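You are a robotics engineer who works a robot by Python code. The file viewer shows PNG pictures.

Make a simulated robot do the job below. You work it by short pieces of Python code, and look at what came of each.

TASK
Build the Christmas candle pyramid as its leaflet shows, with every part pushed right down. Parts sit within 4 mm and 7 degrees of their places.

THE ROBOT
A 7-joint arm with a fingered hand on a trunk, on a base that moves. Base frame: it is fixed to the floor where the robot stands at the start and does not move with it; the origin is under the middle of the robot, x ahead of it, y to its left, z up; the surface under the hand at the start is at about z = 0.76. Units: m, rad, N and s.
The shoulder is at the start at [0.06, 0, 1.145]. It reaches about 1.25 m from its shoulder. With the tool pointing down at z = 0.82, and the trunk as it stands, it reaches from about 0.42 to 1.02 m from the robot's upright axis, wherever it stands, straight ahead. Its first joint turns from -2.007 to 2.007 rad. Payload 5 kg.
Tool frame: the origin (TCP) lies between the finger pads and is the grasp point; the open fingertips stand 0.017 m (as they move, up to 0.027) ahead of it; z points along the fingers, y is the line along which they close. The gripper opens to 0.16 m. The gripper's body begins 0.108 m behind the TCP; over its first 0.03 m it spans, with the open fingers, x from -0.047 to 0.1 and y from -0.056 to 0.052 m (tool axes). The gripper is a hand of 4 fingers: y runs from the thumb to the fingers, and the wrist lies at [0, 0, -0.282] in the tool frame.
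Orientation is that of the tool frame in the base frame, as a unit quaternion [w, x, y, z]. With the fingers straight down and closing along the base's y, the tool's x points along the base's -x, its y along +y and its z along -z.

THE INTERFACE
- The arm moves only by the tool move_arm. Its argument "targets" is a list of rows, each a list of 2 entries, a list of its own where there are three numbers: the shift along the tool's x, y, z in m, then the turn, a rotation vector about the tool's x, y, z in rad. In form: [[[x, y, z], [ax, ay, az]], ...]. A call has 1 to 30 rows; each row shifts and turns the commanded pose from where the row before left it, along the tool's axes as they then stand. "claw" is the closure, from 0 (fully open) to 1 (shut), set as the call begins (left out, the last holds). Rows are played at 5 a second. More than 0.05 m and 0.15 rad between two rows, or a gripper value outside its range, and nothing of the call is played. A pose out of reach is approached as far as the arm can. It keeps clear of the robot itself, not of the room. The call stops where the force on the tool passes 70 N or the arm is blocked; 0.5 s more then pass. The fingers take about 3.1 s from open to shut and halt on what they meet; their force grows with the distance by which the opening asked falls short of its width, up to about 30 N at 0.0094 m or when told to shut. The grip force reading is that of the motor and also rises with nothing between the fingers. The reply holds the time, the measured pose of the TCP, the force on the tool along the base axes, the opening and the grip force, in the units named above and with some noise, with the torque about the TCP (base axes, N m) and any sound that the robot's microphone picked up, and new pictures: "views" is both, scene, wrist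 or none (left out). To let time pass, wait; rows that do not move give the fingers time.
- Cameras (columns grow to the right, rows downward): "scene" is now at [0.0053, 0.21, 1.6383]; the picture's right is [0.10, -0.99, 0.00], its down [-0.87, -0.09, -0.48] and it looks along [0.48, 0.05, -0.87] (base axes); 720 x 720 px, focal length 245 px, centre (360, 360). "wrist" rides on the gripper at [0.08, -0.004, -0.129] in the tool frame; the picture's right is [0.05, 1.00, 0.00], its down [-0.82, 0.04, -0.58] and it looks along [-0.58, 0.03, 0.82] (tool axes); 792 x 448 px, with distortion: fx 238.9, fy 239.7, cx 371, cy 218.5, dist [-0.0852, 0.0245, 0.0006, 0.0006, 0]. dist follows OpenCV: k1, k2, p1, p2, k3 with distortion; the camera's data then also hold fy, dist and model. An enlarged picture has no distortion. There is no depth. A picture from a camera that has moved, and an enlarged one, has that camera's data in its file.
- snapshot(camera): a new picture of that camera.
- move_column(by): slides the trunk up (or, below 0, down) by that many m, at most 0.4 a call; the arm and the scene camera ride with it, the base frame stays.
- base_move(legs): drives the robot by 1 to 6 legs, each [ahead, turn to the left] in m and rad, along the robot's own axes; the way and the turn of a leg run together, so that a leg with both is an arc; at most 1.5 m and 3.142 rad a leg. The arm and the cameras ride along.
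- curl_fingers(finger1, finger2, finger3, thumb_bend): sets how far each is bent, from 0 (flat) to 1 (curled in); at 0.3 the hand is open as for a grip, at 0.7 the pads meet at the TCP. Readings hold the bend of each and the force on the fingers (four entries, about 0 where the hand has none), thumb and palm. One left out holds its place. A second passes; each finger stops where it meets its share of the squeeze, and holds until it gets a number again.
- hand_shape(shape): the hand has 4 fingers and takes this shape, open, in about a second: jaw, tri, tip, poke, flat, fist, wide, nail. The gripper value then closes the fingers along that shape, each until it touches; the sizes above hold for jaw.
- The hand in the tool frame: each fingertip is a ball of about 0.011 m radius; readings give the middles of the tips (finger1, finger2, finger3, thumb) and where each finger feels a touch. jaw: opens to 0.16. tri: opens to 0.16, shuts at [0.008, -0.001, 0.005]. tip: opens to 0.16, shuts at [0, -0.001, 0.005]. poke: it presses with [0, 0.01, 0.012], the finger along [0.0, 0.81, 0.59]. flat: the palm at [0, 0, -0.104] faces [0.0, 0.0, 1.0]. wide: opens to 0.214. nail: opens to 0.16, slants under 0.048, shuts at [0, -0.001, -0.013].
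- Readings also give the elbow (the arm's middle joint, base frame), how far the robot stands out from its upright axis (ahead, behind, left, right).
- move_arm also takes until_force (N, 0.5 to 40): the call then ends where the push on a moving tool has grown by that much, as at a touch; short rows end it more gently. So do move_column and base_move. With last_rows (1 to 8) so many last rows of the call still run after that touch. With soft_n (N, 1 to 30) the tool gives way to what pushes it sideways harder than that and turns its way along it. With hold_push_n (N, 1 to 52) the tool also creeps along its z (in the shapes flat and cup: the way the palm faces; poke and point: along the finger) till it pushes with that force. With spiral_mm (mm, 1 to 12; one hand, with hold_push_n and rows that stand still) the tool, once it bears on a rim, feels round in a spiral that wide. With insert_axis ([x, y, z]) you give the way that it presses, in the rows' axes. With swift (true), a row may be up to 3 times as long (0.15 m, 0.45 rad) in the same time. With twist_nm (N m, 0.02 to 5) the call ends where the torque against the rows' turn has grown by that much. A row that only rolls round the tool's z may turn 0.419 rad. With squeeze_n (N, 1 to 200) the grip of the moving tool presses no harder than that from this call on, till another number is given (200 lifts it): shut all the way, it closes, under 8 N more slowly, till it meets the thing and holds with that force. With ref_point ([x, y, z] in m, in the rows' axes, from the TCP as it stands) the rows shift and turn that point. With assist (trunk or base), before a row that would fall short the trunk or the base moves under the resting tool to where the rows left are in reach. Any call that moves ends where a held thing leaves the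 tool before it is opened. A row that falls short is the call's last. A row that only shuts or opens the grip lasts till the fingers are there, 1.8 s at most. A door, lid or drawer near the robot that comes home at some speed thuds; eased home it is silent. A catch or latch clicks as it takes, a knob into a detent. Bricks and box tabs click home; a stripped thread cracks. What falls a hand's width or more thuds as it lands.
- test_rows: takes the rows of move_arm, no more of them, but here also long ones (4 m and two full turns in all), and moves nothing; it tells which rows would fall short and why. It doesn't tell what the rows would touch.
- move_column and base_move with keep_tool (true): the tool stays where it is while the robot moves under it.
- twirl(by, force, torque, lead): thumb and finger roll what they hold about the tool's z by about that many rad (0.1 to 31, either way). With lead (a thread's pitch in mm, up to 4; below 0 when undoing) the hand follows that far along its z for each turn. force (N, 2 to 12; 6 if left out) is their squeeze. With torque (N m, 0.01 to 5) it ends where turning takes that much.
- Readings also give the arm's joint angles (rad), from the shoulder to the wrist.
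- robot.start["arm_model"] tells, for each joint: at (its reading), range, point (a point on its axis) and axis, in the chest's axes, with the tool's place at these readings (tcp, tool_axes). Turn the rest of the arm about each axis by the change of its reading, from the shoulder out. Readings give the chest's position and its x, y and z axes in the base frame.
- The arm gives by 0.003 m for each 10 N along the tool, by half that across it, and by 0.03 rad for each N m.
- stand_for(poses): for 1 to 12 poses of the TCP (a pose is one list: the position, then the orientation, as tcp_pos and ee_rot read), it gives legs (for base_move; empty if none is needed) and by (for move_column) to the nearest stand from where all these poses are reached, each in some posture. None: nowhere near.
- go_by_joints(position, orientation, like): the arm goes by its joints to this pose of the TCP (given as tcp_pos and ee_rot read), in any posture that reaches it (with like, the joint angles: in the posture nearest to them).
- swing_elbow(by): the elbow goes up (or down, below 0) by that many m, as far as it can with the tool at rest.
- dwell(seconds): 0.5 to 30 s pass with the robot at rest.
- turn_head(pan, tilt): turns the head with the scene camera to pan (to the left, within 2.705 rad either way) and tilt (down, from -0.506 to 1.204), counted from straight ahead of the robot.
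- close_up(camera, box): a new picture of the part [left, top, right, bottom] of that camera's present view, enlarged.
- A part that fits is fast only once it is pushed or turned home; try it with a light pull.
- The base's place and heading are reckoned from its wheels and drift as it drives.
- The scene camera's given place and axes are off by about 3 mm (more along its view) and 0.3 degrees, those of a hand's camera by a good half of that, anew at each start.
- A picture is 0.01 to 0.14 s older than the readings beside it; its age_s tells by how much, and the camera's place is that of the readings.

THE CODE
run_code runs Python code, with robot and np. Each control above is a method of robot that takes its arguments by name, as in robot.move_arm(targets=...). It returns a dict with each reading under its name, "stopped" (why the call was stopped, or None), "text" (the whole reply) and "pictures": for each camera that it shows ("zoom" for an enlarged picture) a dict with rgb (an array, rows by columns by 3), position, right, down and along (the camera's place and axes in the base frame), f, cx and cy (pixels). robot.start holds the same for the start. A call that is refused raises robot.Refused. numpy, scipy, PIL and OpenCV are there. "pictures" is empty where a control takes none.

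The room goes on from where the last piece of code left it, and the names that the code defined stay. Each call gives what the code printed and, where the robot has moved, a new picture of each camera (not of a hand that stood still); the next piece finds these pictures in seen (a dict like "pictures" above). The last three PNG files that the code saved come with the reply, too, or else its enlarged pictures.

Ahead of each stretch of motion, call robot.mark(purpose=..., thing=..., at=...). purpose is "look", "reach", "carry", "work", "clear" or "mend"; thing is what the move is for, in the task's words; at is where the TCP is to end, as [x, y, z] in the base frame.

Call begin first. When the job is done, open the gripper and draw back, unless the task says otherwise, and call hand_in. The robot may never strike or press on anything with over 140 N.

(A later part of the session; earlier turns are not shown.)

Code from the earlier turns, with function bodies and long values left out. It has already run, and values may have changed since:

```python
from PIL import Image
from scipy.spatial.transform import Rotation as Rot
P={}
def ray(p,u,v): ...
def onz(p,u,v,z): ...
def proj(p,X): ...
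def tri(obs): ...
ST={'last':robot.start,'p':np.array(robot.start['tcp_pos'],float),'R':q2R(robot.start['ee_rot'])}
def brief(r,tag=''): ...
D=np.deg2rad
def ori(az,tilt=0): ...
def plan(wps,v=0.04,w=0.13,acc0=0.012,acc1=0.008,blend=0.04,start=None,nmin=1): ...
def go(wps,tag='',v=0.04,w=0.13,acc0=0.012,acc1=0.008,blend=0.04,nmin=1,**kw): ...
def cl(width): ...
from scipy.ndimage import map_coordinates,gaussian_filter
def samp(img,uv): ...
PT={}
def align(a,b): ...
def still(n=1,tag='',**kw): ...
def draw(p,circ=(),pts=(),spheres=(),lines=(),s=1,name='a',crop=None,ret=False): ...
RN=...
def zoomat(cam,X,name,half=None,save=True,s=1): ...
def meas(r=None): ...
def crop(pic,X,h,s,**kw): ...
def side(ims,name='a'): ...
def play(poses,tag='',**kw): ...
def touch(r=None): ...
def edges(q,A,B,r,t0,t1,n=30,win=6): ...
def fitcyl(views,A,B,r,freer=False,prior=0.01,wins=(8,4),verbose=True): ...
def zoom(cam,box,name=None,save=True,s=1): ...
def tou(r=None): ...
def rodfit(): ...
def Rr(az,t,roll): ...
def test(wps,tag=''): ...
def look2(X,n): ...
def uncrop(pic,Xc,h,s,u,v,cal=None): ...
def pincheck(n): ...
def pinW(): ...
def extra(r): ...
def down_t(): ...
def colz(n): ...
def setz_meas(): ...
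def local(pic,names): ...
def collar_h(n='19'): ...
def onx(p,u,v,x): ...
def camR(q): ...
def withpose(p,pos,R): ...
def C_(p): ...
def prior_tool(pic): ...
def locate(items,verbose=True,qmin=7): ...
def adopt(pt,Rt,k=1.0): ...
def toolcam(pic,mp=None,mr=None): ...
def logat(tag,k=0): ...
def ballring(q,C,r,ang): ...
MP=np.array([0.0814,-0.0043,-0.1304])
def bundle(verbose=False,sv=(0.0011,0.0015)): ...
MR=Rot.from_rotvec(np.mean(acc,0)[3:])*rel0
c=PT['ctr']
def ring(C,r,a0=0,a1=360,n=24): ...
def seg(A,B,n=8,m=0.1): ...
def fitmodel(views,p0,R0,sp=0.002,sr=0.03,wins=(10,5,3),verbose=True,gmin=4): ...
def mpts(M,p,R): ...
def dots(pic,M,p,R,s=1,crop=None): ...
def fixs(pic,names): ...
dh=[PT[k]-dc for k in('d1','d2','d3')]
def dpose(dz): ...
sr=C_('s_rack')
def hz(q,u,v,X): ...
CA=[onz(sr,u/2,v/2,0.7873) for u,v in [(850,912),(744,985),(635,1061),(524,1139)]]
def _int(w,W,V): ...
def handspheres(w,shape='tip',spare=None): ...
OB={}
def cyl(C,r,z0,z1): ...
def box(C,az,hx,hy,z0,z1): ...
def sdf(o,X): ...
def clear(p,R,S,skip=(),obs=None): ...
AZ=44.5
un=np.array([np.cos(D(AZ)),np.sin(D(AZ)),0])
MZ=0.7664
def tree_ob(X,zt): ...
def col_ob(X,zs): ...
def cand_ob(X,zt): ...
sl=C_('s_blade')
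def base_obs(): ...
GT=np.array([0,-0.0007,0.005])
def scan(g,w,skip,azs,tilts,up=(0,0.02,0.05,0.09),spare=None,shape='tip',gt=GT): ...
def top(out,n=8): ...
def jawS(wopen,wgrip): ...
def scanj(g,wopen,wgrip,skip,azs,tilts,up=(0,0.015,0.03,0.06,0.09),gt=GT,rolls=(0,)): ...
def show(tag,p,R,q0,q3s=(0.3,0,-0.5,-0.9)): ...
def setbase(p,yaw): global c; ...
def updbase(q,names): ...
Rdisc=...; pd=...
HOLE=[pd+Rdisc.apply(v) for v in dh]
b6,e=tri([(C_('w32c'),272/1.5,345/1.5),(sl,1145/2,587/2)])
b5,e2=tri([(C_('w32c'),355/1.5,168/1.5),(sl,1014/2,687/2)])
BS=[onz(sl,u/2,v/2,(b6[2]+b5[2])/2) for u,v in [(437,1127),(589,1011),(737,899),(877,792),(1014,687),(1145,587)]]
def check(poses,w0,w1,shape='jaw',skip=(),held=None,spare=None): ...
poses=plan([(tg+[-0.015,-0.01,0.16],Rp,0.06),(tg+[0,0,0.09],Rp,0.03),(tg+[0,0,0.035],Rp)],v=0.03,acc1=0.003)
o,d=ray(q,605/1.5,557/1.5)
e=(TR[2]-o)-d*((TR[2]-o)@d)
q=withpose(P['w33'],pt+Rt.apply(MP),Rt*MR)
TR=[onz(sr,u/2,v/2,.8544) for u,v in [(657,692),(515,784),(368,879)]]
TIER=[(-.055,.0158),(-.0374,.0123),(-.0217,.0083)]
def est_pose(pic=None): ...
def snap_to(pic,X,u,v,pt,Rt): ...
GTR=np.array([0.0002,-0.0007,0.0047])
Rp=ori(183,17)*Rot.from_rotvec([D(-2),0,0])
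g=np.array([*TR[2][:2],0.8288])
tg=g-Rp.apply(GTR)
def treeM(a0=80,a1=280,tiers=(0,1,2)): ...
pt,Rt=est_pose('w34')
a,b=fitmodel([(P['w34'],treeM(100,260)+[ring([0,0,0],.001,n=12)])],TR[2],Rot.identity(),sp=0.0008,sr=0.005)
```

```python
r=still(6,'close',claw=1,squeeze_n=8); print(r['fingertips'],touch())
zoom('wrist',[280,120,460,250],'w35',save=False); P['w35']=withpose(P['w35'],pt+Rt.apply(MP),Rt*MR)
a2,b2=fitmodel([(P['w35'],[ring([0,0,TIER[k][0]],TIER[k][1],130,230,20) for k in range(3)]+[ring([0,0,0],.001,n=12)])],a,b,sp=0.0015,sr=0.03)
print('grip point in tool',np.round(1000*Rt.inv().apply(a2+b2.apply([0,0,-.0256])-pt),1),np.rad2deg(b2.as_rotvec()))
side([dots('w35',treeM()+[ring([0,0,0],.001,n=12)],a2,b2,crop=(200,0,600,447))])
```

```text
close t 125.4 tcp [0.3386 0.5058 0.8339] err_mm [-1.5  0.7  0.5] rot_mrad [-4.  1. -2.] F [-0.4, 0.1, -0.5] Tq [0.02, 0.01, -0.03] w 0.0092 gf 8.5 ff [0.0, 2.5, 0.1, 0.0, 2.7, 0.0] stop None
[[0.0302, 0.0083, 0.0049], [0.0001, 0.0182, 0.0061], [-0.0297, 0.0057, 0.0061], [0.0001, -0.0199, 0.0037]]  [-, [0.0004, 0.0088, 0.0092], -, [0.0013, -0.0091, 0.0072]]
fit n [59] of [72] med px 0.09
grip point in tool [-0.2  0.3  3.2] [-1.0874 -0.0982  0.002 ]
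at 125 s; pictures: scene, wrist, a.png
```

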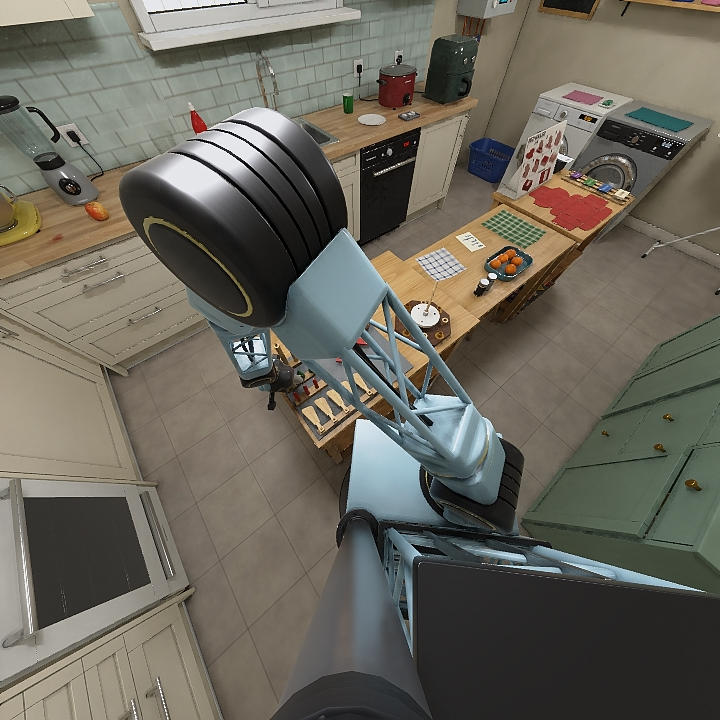

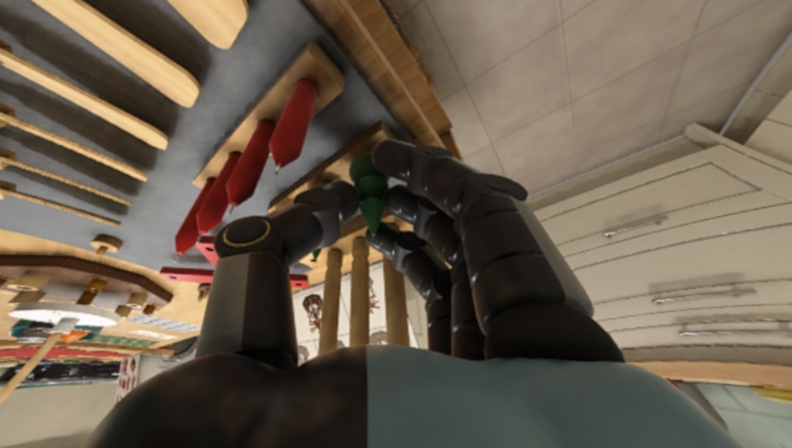

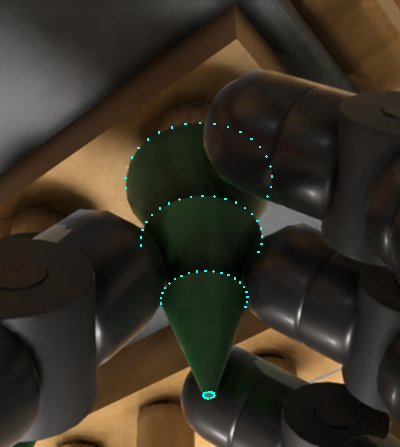

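```python
robot.mark(purpose='carry',thing='tree',at=[float(HOLE[2][0]),float(HOLE[2][1]),0.88])
p0=ST['p'].copy()
r=go([(p0+[0,0,0.04],ST['R'])],'lift',acc0=0.002,acc1=0.004,squeeze_n=15); print(r['fingertips'],touch())
TM=[ring([0,0,TIER[k][0]],TIER[k][1],130,230,20) for k in range(3)]+[ring([0,0,0],.001,n=12)]
tip_t=Rt.inv().apply(a2-pt); treeR_t=Rt.inv()*b2
def tree_in_hand(name,guess,guessR):
    zoom('wrist',[280,120,460,250],name,save=False); q=toolcam(name)
    a,b=fitmodel([(q,TM)],guess,guessR,sp=0.0015,sr=0.03,wins=(14,8,4,3)); print('tip in tool',np.round(a*1000,1),'turn since',np.round(np.rad2deg((b*guessR.inv()).as_rotvec()),1)); return a,b,q
tip_t2,treeR_t2,q=tree_in_hand('w36',tip_t,treeR_t); print(np.round(tip_t*1000,1))
side([dots(q,TM,tip_t2,treeR_t2,crop=(200,0,600,447))])
```

```text
lift t 127.4 tcp [0.34   0.5051 0.8728] err_mm [-0.1  0.  -0.6] rot_mrad [-4.  1. -2.] F [0.5, -0.1, -0.6] Tq [0.0, 0.01, 0.01] w 0.006 gf 15.3 ff [0.1, 8.3, 0.1, 0.0, 8.3, 0.0] stop None
[[0.0306, 0.0018, 0.0024], [0.0001, 0.0192, 0.0067], [-0.0295, -0.0003, 0.0033], [-0.0008, -0.0153, 0.0018]]  [-, [-0.0001, 0.0104, 0.0077], -, [0.0014, -0.0062, 0.0057]]
fit n [42] of [72] med px 0.15
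tip in tool [ -7.4   6.3 -20.8] turn since [ 3.7  0.4 -0.2]
[ -7.7   1.5 -21.3]
at 127 s; pictures: scene, wrist, a.png
```

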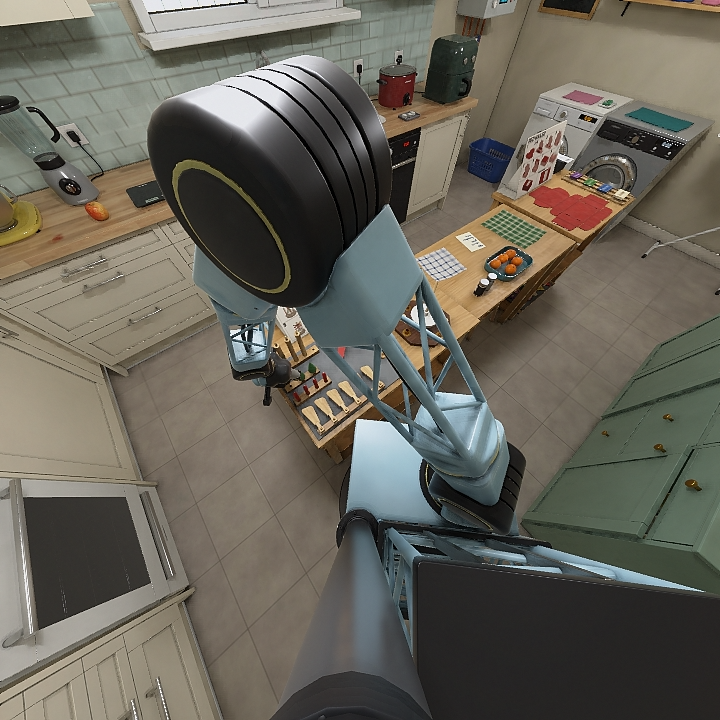

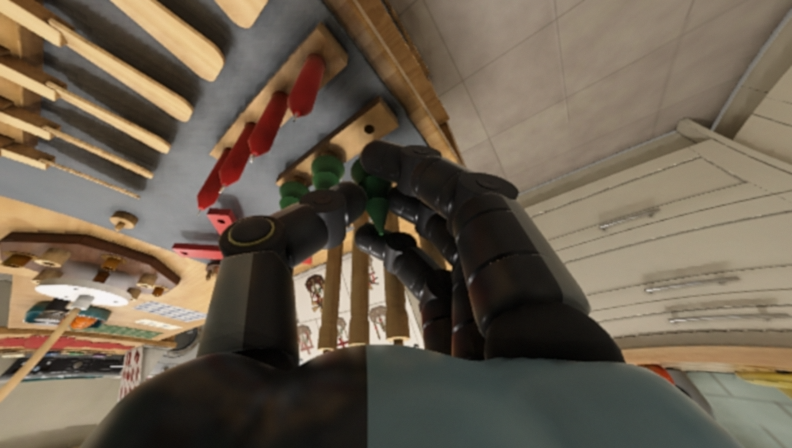

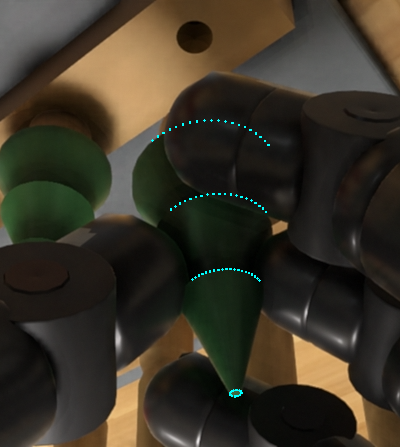

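```python
print(r['bend'])
r=robot.curl_fingers(finger1=0.55,finger3=0.55); brief(r,'curl'); print(r['bend'],r['fingertips'],touch(),extra(r))
tip_t3,treeR_t3,q=tree_in_hand('w37',tip_t2,treeR_t2)
side([dots(q,TM,tip_t3,treeR_t3,crop=(200,0,600,447))])
```

```text
[0.73, 0.65, 0.74, 0.67]
curl t 128.3 tcp [0.3399 0.5052 0.8727] err_mm [-0.2  0.1 -0.7] rot_mrad [-4.  1. -2.] F [0.0, 0.4, -0.1] Tq [0.01, -0.01, 0.0] w 0.0266 gf 8.1 ff [0.0, 8.4, 0.0, 0.0, 8.5, 0.1] stop None
[0.7, 0.65, 0.72, 0.67] [[0.0302, 0.0124, 0.0036], [0.0001, 0.0192, 0.0067], [-0.0299, 0.008, 0.0029], [-0.0008, -0.0153, 0.0018]]  [-, [-0.0001, 0.0114, 0.0079], -, [0.001, -0.0066, 0.0057]] ['mean force: [-0.11, -0.04, -0.1]']
fit n [61] of [72] med px 0.17
tip in tool [ -7.3   6.2 -20.9] turn since [ 0.1 -0.2 -0.1]
at 128 s; pictures: scene, wrist, a.png
```

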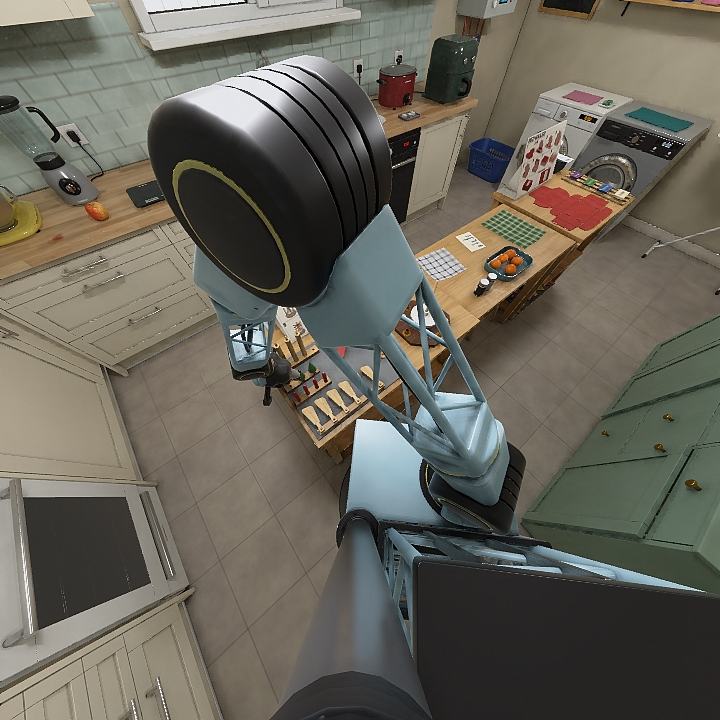

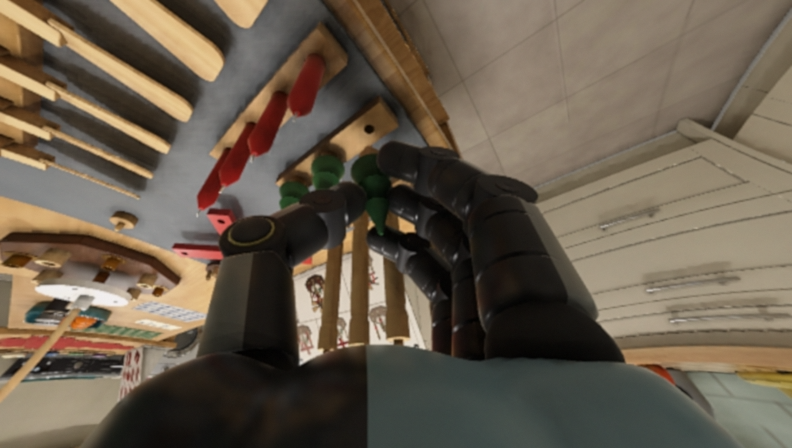

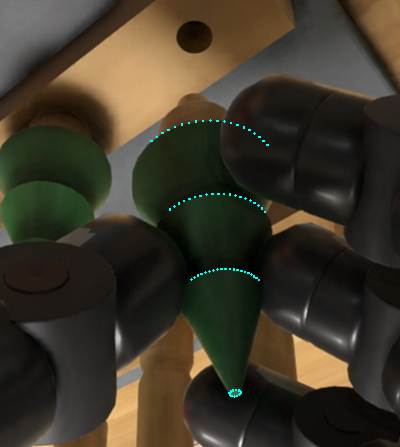

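```python
def upright(Rtool,partR_t): return align((Rtool*partR_t).apply([0,0,1]),[0,0,1])*Rtool
def heldS(p_t,R_t,prof): return np.array([[*(p_t+R_t.apply([0,0,z])),r_] for z,r_ in prof])
TPROF=[(-.083,.004),(-.07,.009),(-.052,.016),(-.035,.012),(-.015,.007)]
del OB['tree2']
tip_t,treeR_t=tip_t3,treeR_t3
Rq=upright(ori(187,17),treeR_t); tg=HOLE[2]+[0,0,0.096]-Rq.apply(tip_t)
p0=ST['p'].copy()
poses=plan([(p0+[-0.01,-0.015,0.1],ST['R'],0.06),([0.46,0.27,0.99],ori(185,15),0.12),(tg+[-0.04,0.015,0.05],Rq,0.03),(tg+[0,0,0.025],Rq,0.012),(tg,Rq)],v=0.04,acc0=0.006,acc1=0.003)
if check(poses,0.016,0.016,held=heldS(tip_t,treeR_t,TPROF))>0.003:
    r=play(poses,'carry'); print(r['bend'],touch(),r['joint angles'])
    tip_t4,treeR_t4,q=tree_in_hand('w38',tip_t,treeR_t); zoom('wrist',[300,105,432,180],'w38b',save=False); zoomat('scene',c+[0,0,0.05],'s38',save=False)
    side([draw('w38b',ret=True,crop=(150,0,650,447)),draw('s38',ret=True,s=1.5,crop=(290,290,790,790))])
```

```text
rows 28 min clearance mm 8.7 disc row 27
carry t 134.3 tcp [0.6621 0.0133 0.9007] err_mm [-0.7  1.3  0.2] rot_mrad [-2.  4.  4.] F [0.0, 0.3, 0.3] Tq [-0.03, 0.01, 0.02] w 0.0281 gf 8.4 ff [0.0, 8.3, 0.1, 0.0, 8.2, 0.1] stop None
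[0.69, 0.66, 0.71, 0.67]  [-, [0.0002, 0.0123, 0.0083], -, [0.0013, -0.006, 0.0058]] [0.396, 0.538, 0.407, 2.173, -0.208, 0.195, -1.552]
fit n [63] of [72] med px 0.02
tip in tool [ -7.4   6.  -20.5] turn since [-0.2  0.   0.1]
at 134 s; pictures: scene, wrist, a.png
```

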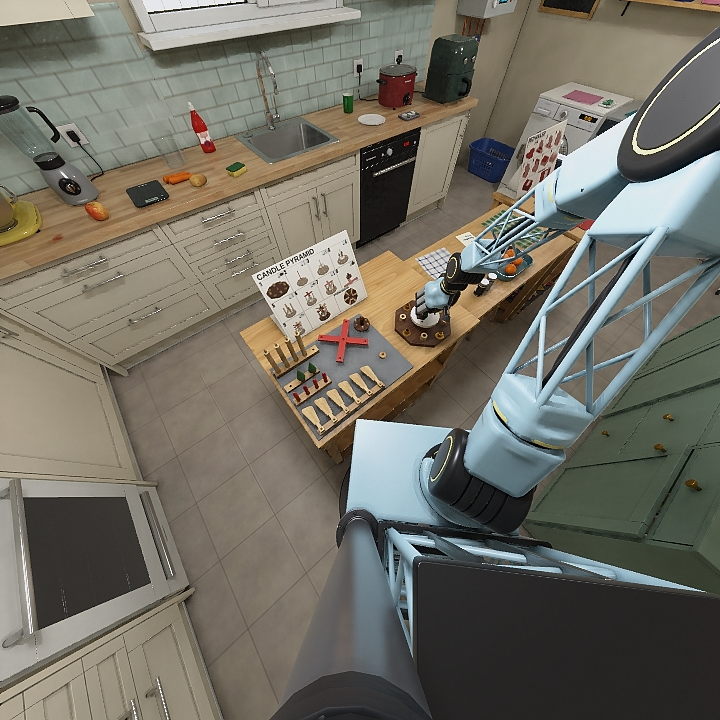

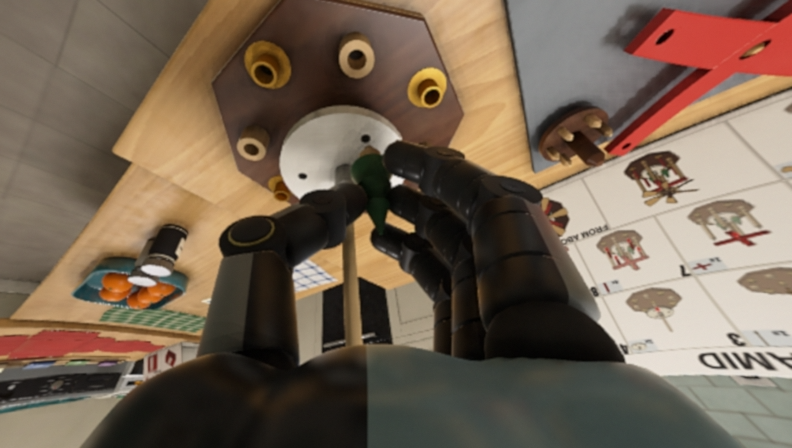

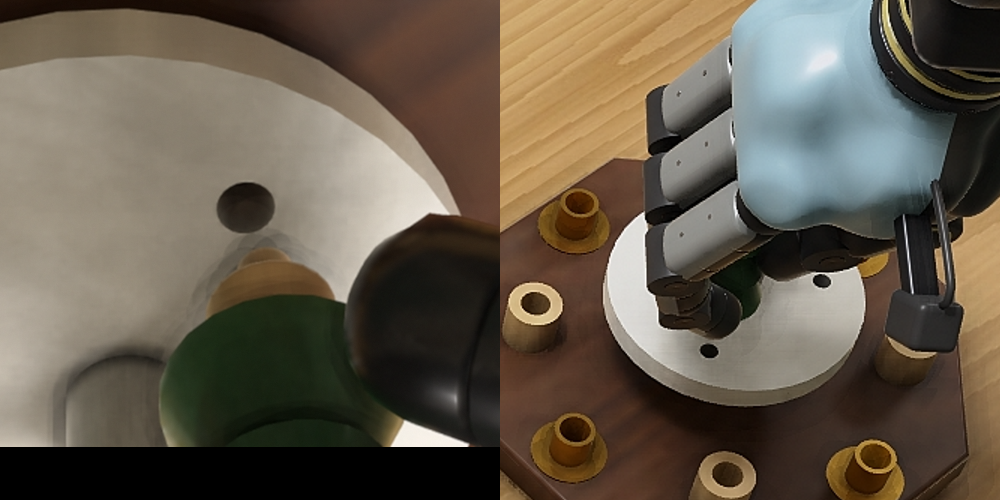

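```python
for k in range(3): PT['h%d'%k]=HOLE[k]; RN['h%d'%k]=.0041
zoom('wrist',[220,20,470,200],'w38c',save=False)
pt,Rt=locate([('w38b',['h2']),('w38c',['sN','sR','cNL','cNR','h1','h2'])])
def scanring(q,p_,R_,z0,r0,dz,dr,arc=(110,250)):
    img=gaussian_filter(q['rgb'].astype(float),(1,1,0)); out=[]
    for z in np.arange(z0-dz,z0+dz,.0002):
        for rr in np.arange(r0-dr,r0+dr,.0001):
            f=lambda r_: samp(img,proj(q,p_+R_.apply(ring([0,0,z],r_,*arc,30)[0])))
            out.append((np.sqrt(np.linalg.norm(f(rr+.0002)-f(rr-.0002),axis=1)).mean(),z,rr))
    return np.round(sorted(out)[-1],4)
qt=toolcam('w38b'); a,b=fitmodel([(toolcam('w38'),TM),(qt,[ring([0,0,TIER[0][0]],TIER[0][1],130,290,30)])],tip_t4,treeR_t4,sp=0.001,sr=0.01); tip_t,treeR_t=a,b
tr=scanring(qt,a,b,-.072,.009,.004,.002,(110,260)); pg=scanring(qt,a,b,-.085,.0037,.005,.0008,(130,230)); print('trunk',tr,'peg',pg)
print('rack: trunk',scanring(P['w33'],TR[1],Rot.identity(),-.072,.009,.004,.002,(120,240)))
pegW=pt+Rt.apply(a+b.apply([0,0,pg[1]])); print('peg-hole',np.round(1000*(pegW-HOLE[2]),1),'tilt',np.rad2deg(align([0,0,1],(Rt*b).apply([0,0,1])).as_rotvec()))
side([dots(qt,[ring([0,0,tr[1]],tr[2]),ring([0,0,pg[1]],pg[2]),ring([0,0,TIER[0][0]],TIER[0][1])],a,b,s=2,crop=(580,330,1080,750))])
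```

```text
locate ['h2', 'sN', 'sR', 'cNL', 'cNR', 'h1', 'h2'] maxres 0.2 true [0.6622 0.0133 0.9009] -reading [ 0.1 -0.   0.2] -cmd [-0.6  1.3  0.4] [-1.  2.  4.]
fit n [64, 24] of [72, 30] med px 0.18
trunk [ 6.3407 -0.0714  0.0087] peg [ 4.8007 -0.0842  0.0045]
rack: trunk [ 2.5098 -0.068   0.0094]
peg-hole [-0.6  1.3 11.9] tilt [ 0.082  0.145 -0.   ]
at 134 s; pictures: a.png
```

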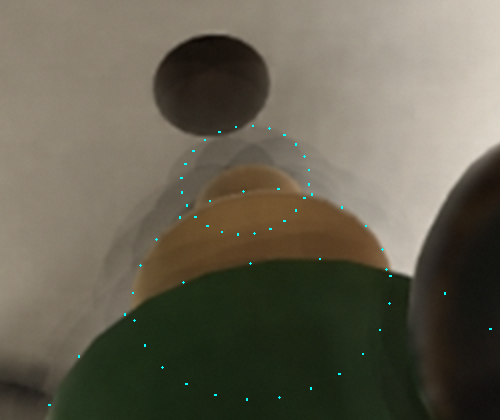

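```python
PEGZ=-0.081; TRUNK=(-.0714,.0087)
adopt(pt,Rt)
def aim(target,h,p_t,R): return np.array(target)+[0,0,h]-R.apply(p_t)
peg_t=tip_t+treeR_t.apply([0,0,PEGZ]); Rq=upright(ST['R'],treeR_t)
r=go([(aim(HOLE[2],0.009,peg_t,Rq),Rq,0.004),(aim(HOLE[2],0.002,peg_t,Rq),Rq)],'near',acc0=0.003,acc1=0.0015)
def treecheck(n,k,lm):
    zoom('wrist',[300,105,432,180],n+'b',save=False); zoom('wrist',[220,20,470,200],n+'c',save=False)
    pt,Rt=locate([(n+'c',lm),(n+'b',[])])
    pegW=pt+Rt.apply(peg_t); print('peg-hole',np.round(1000*(pegW-HOLE[k]),1))
    side([dots(n+'b',[ring(pegW,.0037),ring(pegW+[0,0,TRUNK[0]-PEGZ],TRUNK[1]),ring(HOLE[k],.0041)],np.zeros(3),Rot.identity(),s=2,crop=(HOLE[k],200))]); return pt,Rt
pt,Rt=treecheck('w39',2,['sN','sR','cNL','cNR','h1'])
```

```text
near t 135.7 tcp [0.6606 0.0099 0.8878] err_mm [-2.  -2.1  0. ] rot_mrad [1. 0. 0.] F [0.3, 0.2, 3.2] Tq [-0.01, 0.02, -0.01] w 0.028 gf 8.8 ff [0.0, 9.2, 0.0, 0.1, 9.1, 0.1] stop None
locate ['sN', 'sR', 'cNL', 'cNR', 'h1'] maxres 0.8 true [0.6631 0.0101 0.8875] -reading [ 2.5  0.2 -0.3] -cmd [ 0.5 -1.9 -0.3] [ 1.  1. -0.]
peg-hole [ 0.5 -1.8  1.7]
at 136 s; pictures: scene, wrist, a.png
```

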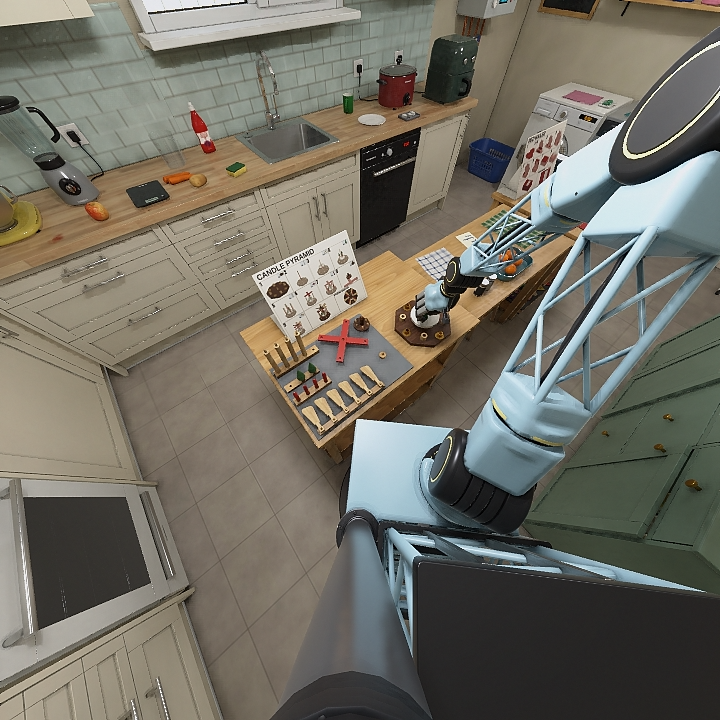

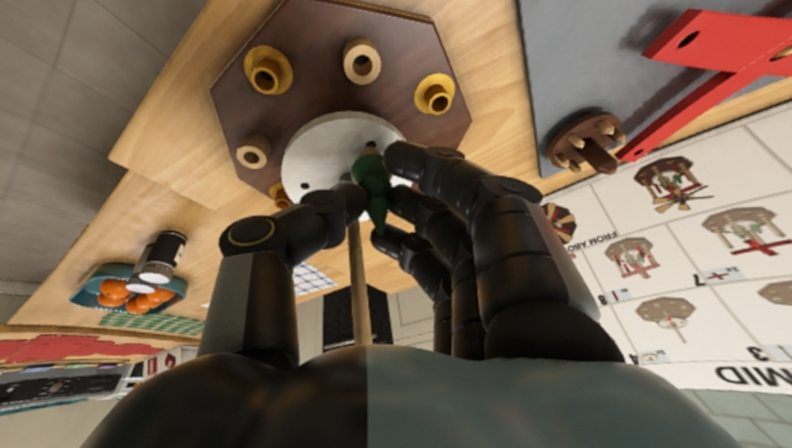

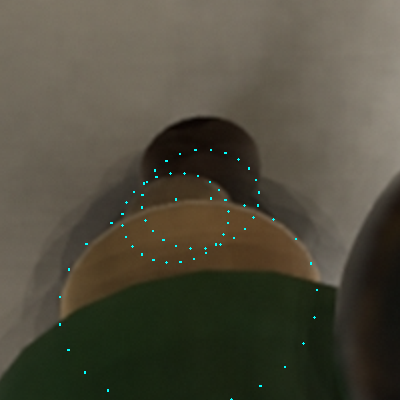

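```python
p0=ST['p'].copy()
r=play([(p0+[-0.0001,0.0003,0.002],ST['R']),(p0+[-0.0004,0.0016,0.003],ST['R']),(p0+[-0.0004,0.0016,0.003],ST['R'])],'ease'); print(touch())
pt,Rt=treecheck('w40',2,['sN','sR','cNL','cNR'])
a,b,q=tree_in_hand('w40d',tip_t,treeR_t)
q=P['w40c']; pd2,Rd2=fitmodel([(q,[ring(dh[1],.0041),ring(dh[2],.0041,90,270),ring([0,0,0],.06,150,300,30)])],pd,Rdisc,sp=0.001,sr=0.03); print(pd2-c,np.rad2deg(Rd2.as_rotvec()))
```

```text
ease t 136.7 tcp [0.6641 0.0124 0.8897] err_mm [ 1.9 -1.2 -1.1] rot_mrad [-1.  2. -2.] F [0.6, -0.1, -0.4] Tq [-0.02, 0.0, -0.01] w 0.0281 gf 8.9 ff [0.1, 8.3, 0.0, 0.0, 8.4, 0.0] stop None
 [-, [-0.0001, 0.011, 0.0076], -, [0.0012, -0.0063, 0.0063]]
locate ['sN', 'sR', 'cNL', 'cNR'] maxres 0.1 true [0.6634 0.0122 0.8894] -reading [-0.7 -0.2 -0.3] -cmd [ 1.2 -1.4 -1.4] [-1.  2. -2.]
peg-hole [0.7 0.1 3.6]
fit n [65] of [72] med px 0.05
tip in tool [ -7.5   5.9 -20.4] turn since [-0.1  0.1  0.1]
fit n [78] of [78] med px 0.03
[0.0005 0.     0.024 ] [-0.3121  0.1885 -3.5559]
at 137 s; pictures: scene, wrist, a.png
```

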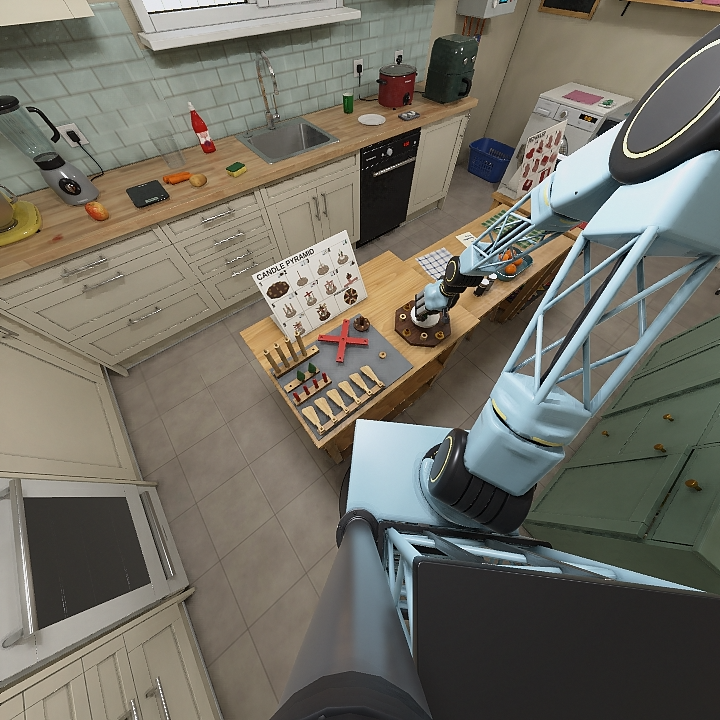

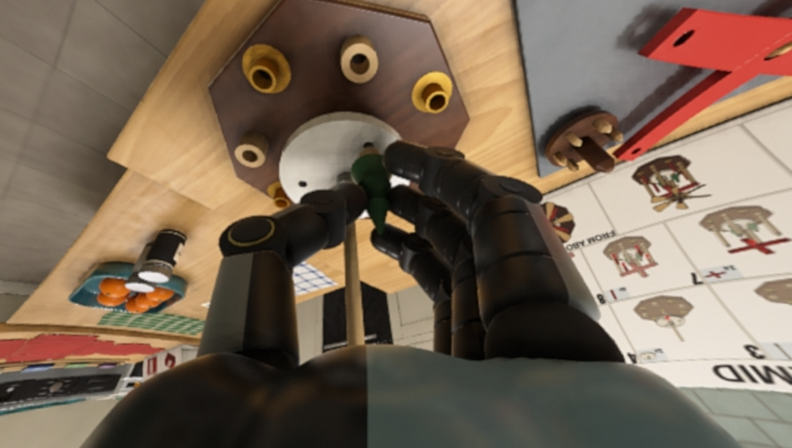

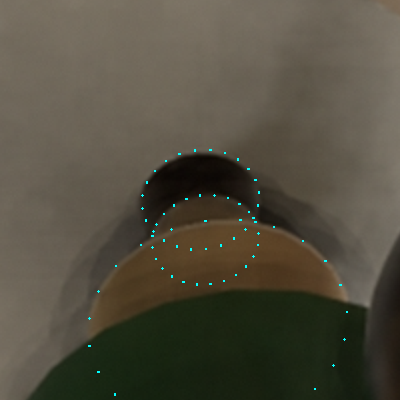

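```python
p0=ST['p']+[-0.0003,-0.0001,0]
r=play([(p0+[0,0,-z],ST['R']) for z in np.arange(0.001,0.0171,0.001)],'in',until_force=2); print(touch())
pt,Rt=treecheck('w41',2,['sN','sR','cNL','cNR'])
a,b,q=tree_in_hand('w41d',tip_t,treeR_t)
q=P['w41c']; pd2,Rd2=fitmodel([(q,[ring(dh[1],.0041),ring([0,0,0],.06,150,300,30)])],pd,Rdisc,sp=0.001,sr=0.03); print(pd2-c,np.rad2deg(Rd2.as_rotvec()))
```

```text
in t 138.2 tcp [0.6625 0.0126 0.8878] err_mm [ 0.6 -0.9  0. ] rot_mrad [1. 0. 0.] F [0.3, -0.4, 2.7] Tq [0.02, -0.04, 0.0] w 0.0281 gf 9.1 ff [0.0, 9.0, 0.0, 0.1, 8.9, 0.0] stop stopped in row 5: the force on the tool changed by as much as was asked; the commanded pose now lies on the row's line, as far along as the tool got
 [-, [0.0005, 0.0113, 0.008], -, [0.0009, -0.0067, 0.006]]
locate ['sN', 'sR', 'cNL', 'cNR'] maxres 0.4 true [0.6628 0.0121 0.8876] -reading [ 0.3 -0.5 -0.2] -cmd [ 0.8 -1.4 -0.2] [ 0. -0. -0.]
peg-hole [0.2 0.1 1.8]
fit n [64] of [72] med px 0.22
tip in tool [ -7.4   5.8 -20.7] turn since [-0.3 -0.1  0.1]
fit n [53] of [54] med px 0.05
[-0.0005  0.0004  0.0238] [-1.518  -2.741  -3.7411]
at 138 s; pictures: scene, wrist, a.png
```

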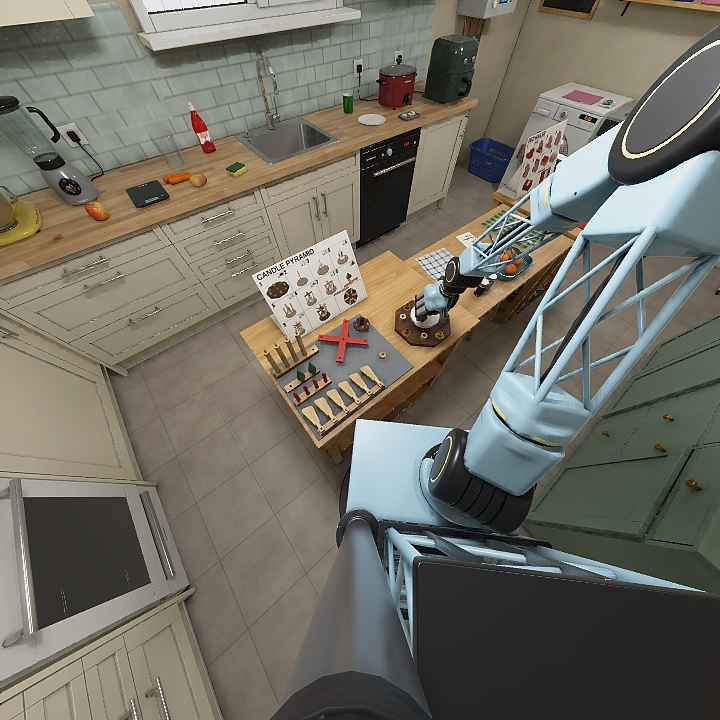

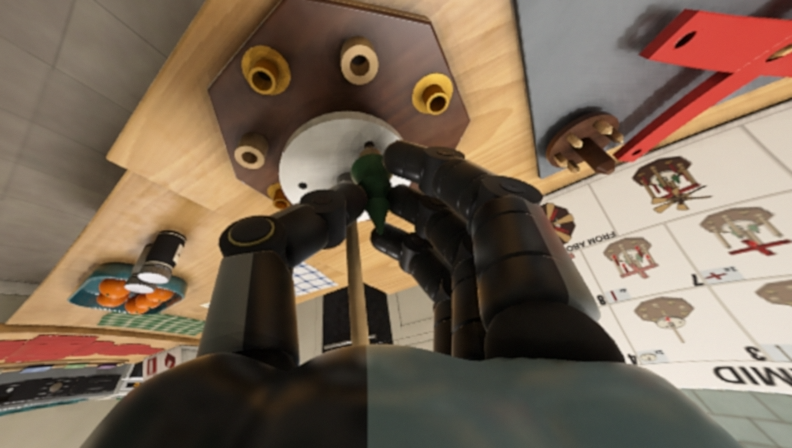

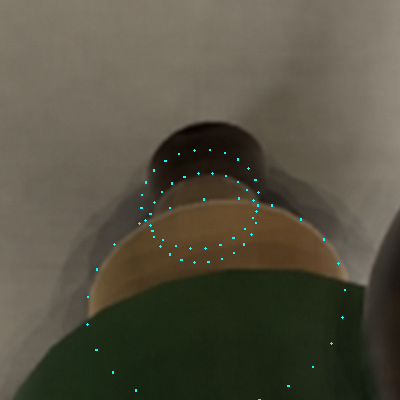

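```python
zoomat('scene',c+[0,0,0.05],'s41',save=False); print(fixs('s41',['sN','sL','cNL','cNR','cFL']))
tipW=pt+Rt.apply(a); RW=Rt*b; hole_now=pd2+Rd2.apply(dh[2]); print(hole_now-HOLE[2])
full=[ring([0,0,z],r_) for z,r_ in TIER[:2]]+[ring([0,0,TRUNK[0]],TRUNK[1]),ring([0,0,PEGZ],.0037,n=12)]
def gain(im,g): return Image.fromarray(np.clip(np.asarray(im).astype(float)*g,0,255).astype(np.uint8))
side([gain(crop('s41',HOLE[2]+[0,0,.022],240,7),1.8),gain(dots('s41',full,tipW,RW,s=7,crop=(HOLE[2]+[0,0,.022],240)),1.8),gain(crop('w41b',HOLE[2]+[0,0,.004],240,3),1.8)])
```

```text
[[-0.1, 0.3], [-0.1, 0.3], [-0.1, 0.3], [-0.1, 0.3], [-0.1, 0.3]]
[-0.0005  0.0004 -0.0025]
at 138 s; pictures: a.png
```

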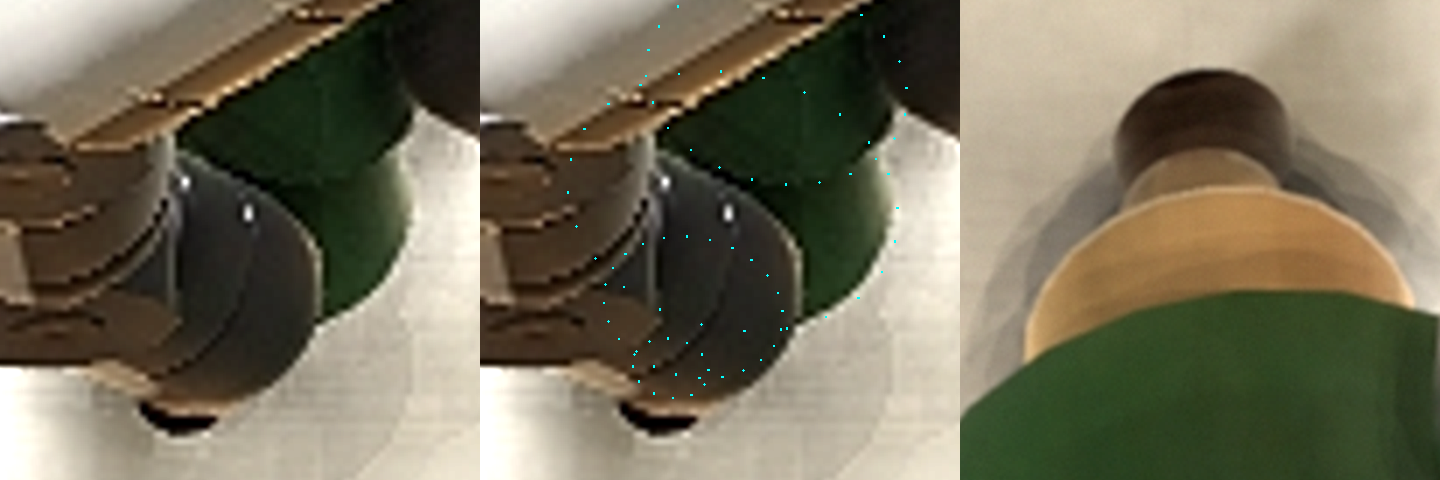

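```python
def discstate(n,holes=(1,)):
    q=P[n+'c']; p_,R_=fitmodel([(q,[ring(dh[k],.0041) for k in holes]+[ring([0,0,0],.06,*DARC,30)])],pd,Rdisc,sp=0.001,sr=0.03,verbose=False); print('disc',np.round((p_-c)*1000,1),np.round(np.rad2deg(R_.as_rotvec()),1)); return p_,R_
DARC=(150,300)
dv=np.array([np.cos(D(187)),np.sin(D(187)),0]); p0=ST['p']+[0,0,0.0015]
r=play([(p0+dv*s,ST['R']) for s in (0,0.0005,0.001,0.0015,0.002,0.002)],'slide',until_force=3)
pt,Rt=treecheck('w42',2,['sN','sR','cNL','cNR']); discstate('w42')
```

```text
slide t 139.6 tcp [0.6602 0.0121 0.8884] err_mm [ 0.3 -1.2 -0.9] rot_mrad [ 1.  3. -2.] F [-0.5, 0.2, -0.3] Tq [0.01, -0.01, -0.02] w 0.0281 gf 8.5 ff [0.0, 8.4, 0.1, 0.0, 8.3, 0.0] stop None
locate ['sN', 'sR', 'cNL', 'cNR'] maxres 0.3 true [0.6611 0.0119 0.8892] -reading [ 0.9 -0.2  0.8] -cmd [ 1.2 -1.4 -0.1] [ 1.  3. -2.]
peg-hole [-1.6 -0.1  3.4]
disc [ 0.7 -0.1 23.9] [-0.1  0.1 -3.8]
at 140 s; pictures: scene, wrist, a.png
```

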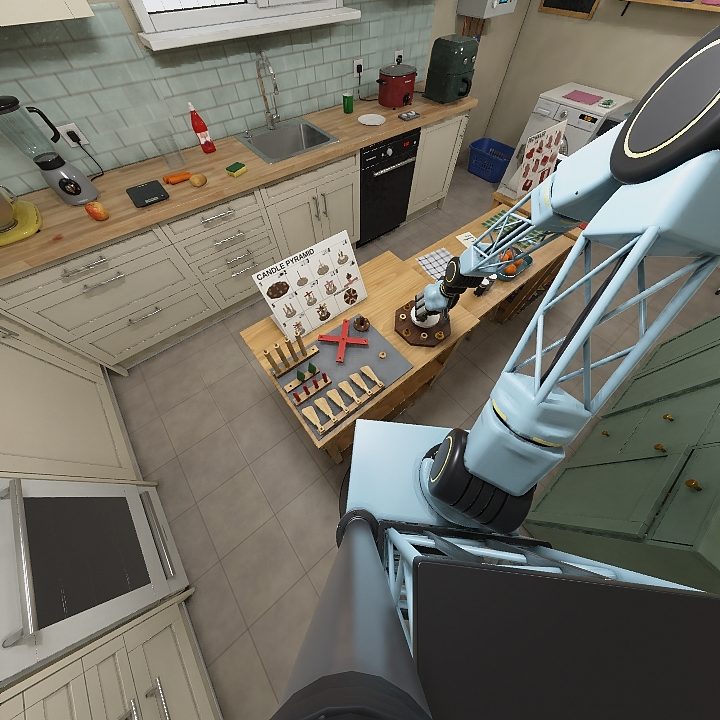

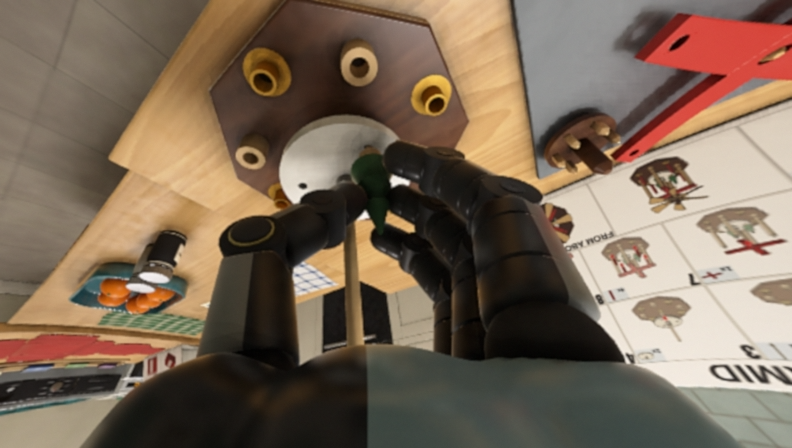

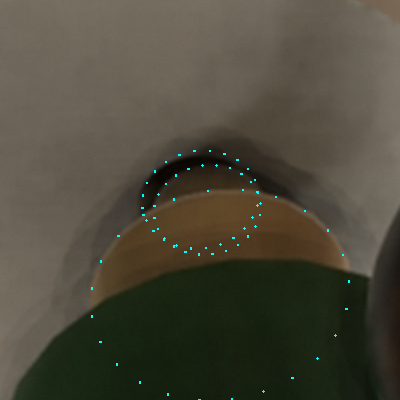

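```python
p0=ST['p']+[0.0001,-0.0002,0]
r=play([(p0+[0,0,-z],ST['R']) for z in np.arange(0.001,0.0171,0.001)],'in',until_force=2); print(touch())
pt,Rt=treecheck('w43',2,['sN','sR','cNL','cNR']); discstate('w43')
```

```text
in t 143.1 tcp [0.6611 0.0111 0.8764] err_mm [ 1.1 -2.   0. ] rot_mrad [3. 1. 0.] F [-0.2, 0.6, 0.6] Tq [-0.01, -0.01, -0.02] w 0.0281 gf 8.8 ff [0.1, 8.6, 0.0, 0.0, 8.5, 0.1] stop stopped in row 15: the force on the tool changed by as much as was asked; the commanded pose now lies on the row's line, as far along as the tool got
 [-, [-0.0001, 0.0116, 0.0083], -, [0.0006, -0.0066, 0.0064]]
locate ['sN', 'sR', 'cNL', 'cNR'] maxres 0.2 true [0.6607 0.0114 0.8769] -reading [-0.4  0.3  0.5] -cmd [ 0.7 -1.7  0.5] [ 2.  2. -1.]
peg-hole [-2.  -0.5 -8.9]
disc [-0.3  0.1 23.7] [-0.6 -3.  -3.6]
at 143 s; pictures: scene, wrist, a.png
```

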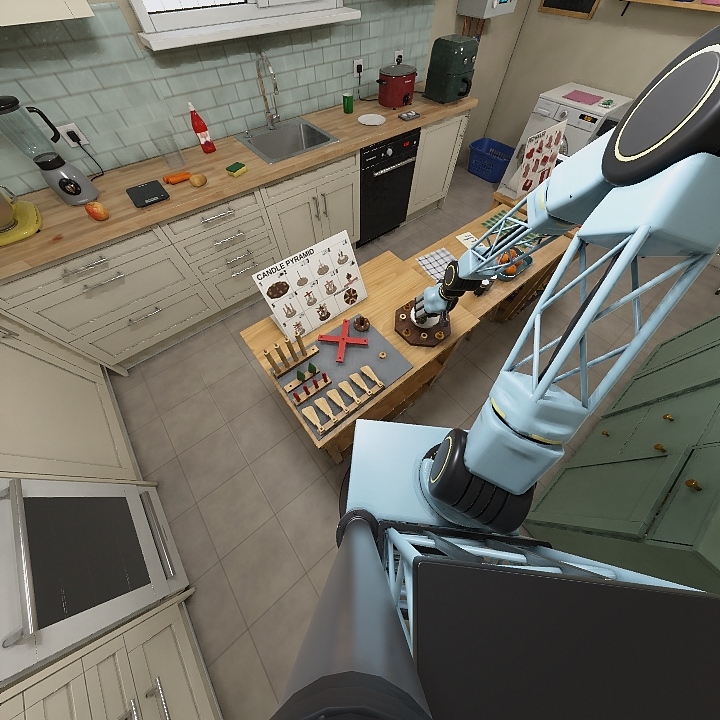

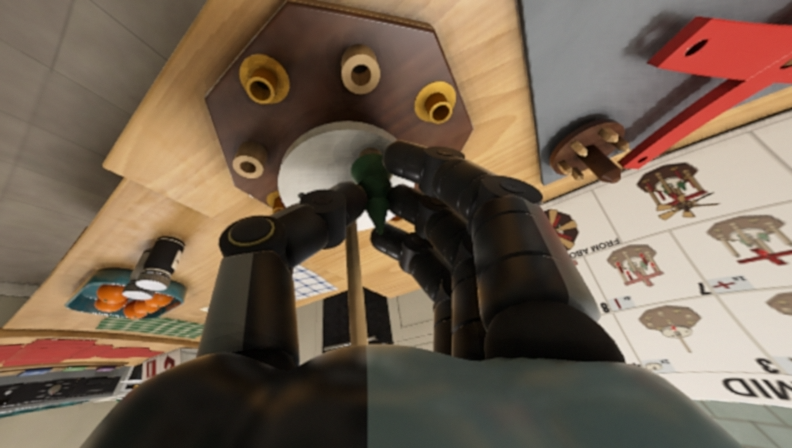

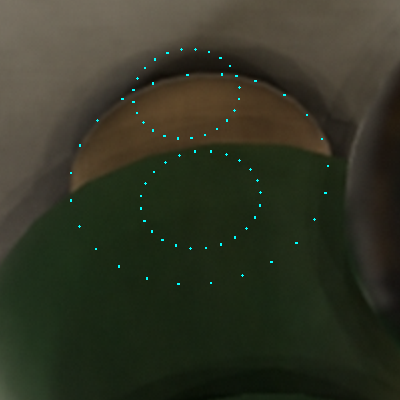

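```python
robot.mark(purpose='work',thing='tree',at=ST['p'].tolist())
r=still(5,'press',hold_push_n=5,insert_axis=down_t()); print(touch(),extra(r))
pt,Rt=treecheck('w44',2,['sN','sR','cNL','cNR']); p_,R_=discstate('w44'); a,b,q=tree_in_hand('w44d',tip_t,treeR_t)
print('tip over disc',np.round(1000*R_.inv().apply(pt+Rt.apply(a)-(p_+R_.apply(dh[2]))),1))
```

```text
press t 144.3 tcp [0.6599 0.0121 0.8768] err_mm [-0.1 -1.   0.4] rot_mrad [3. 1. 0.] F [0.2, 1.2, 4.8] Tq [0.04, 0.0, 0.04] w 0.028 gf 10.2 ff [0.0, 10.0, 0.0, 0.1, 9.8, 0.0] stop None
 [-, [-0.0004, 0.0114, 0.0085], -, [0.0012, -0.0063, 0.0059]] ['mean force: [-0.86, 0.05, 3.91]']
locate ['sN', 'sR', 'cNL', 'cNR'] maxres 0.2 true [0.6604 0.0117 0.8765] -reading [ 0.5 -0.4 -0.3] -cmd [ 0.4 -1.4  0.1] [ 1.  1. -1.]
peg-hole [-2.3 -0.2 -9.3]
disc [-0.4  0.2 23.7] [-1.  -3.1 -3.6]
fit n [59] of [72] med px 0.2
tip in tool [ -7.4   6.  -20.8] turn since [-0.  -0.2 -0. ]
tip over disc [ 2.2 -1.8 74.6]
at 144 s; pictures: scene, wrist, a.png
```

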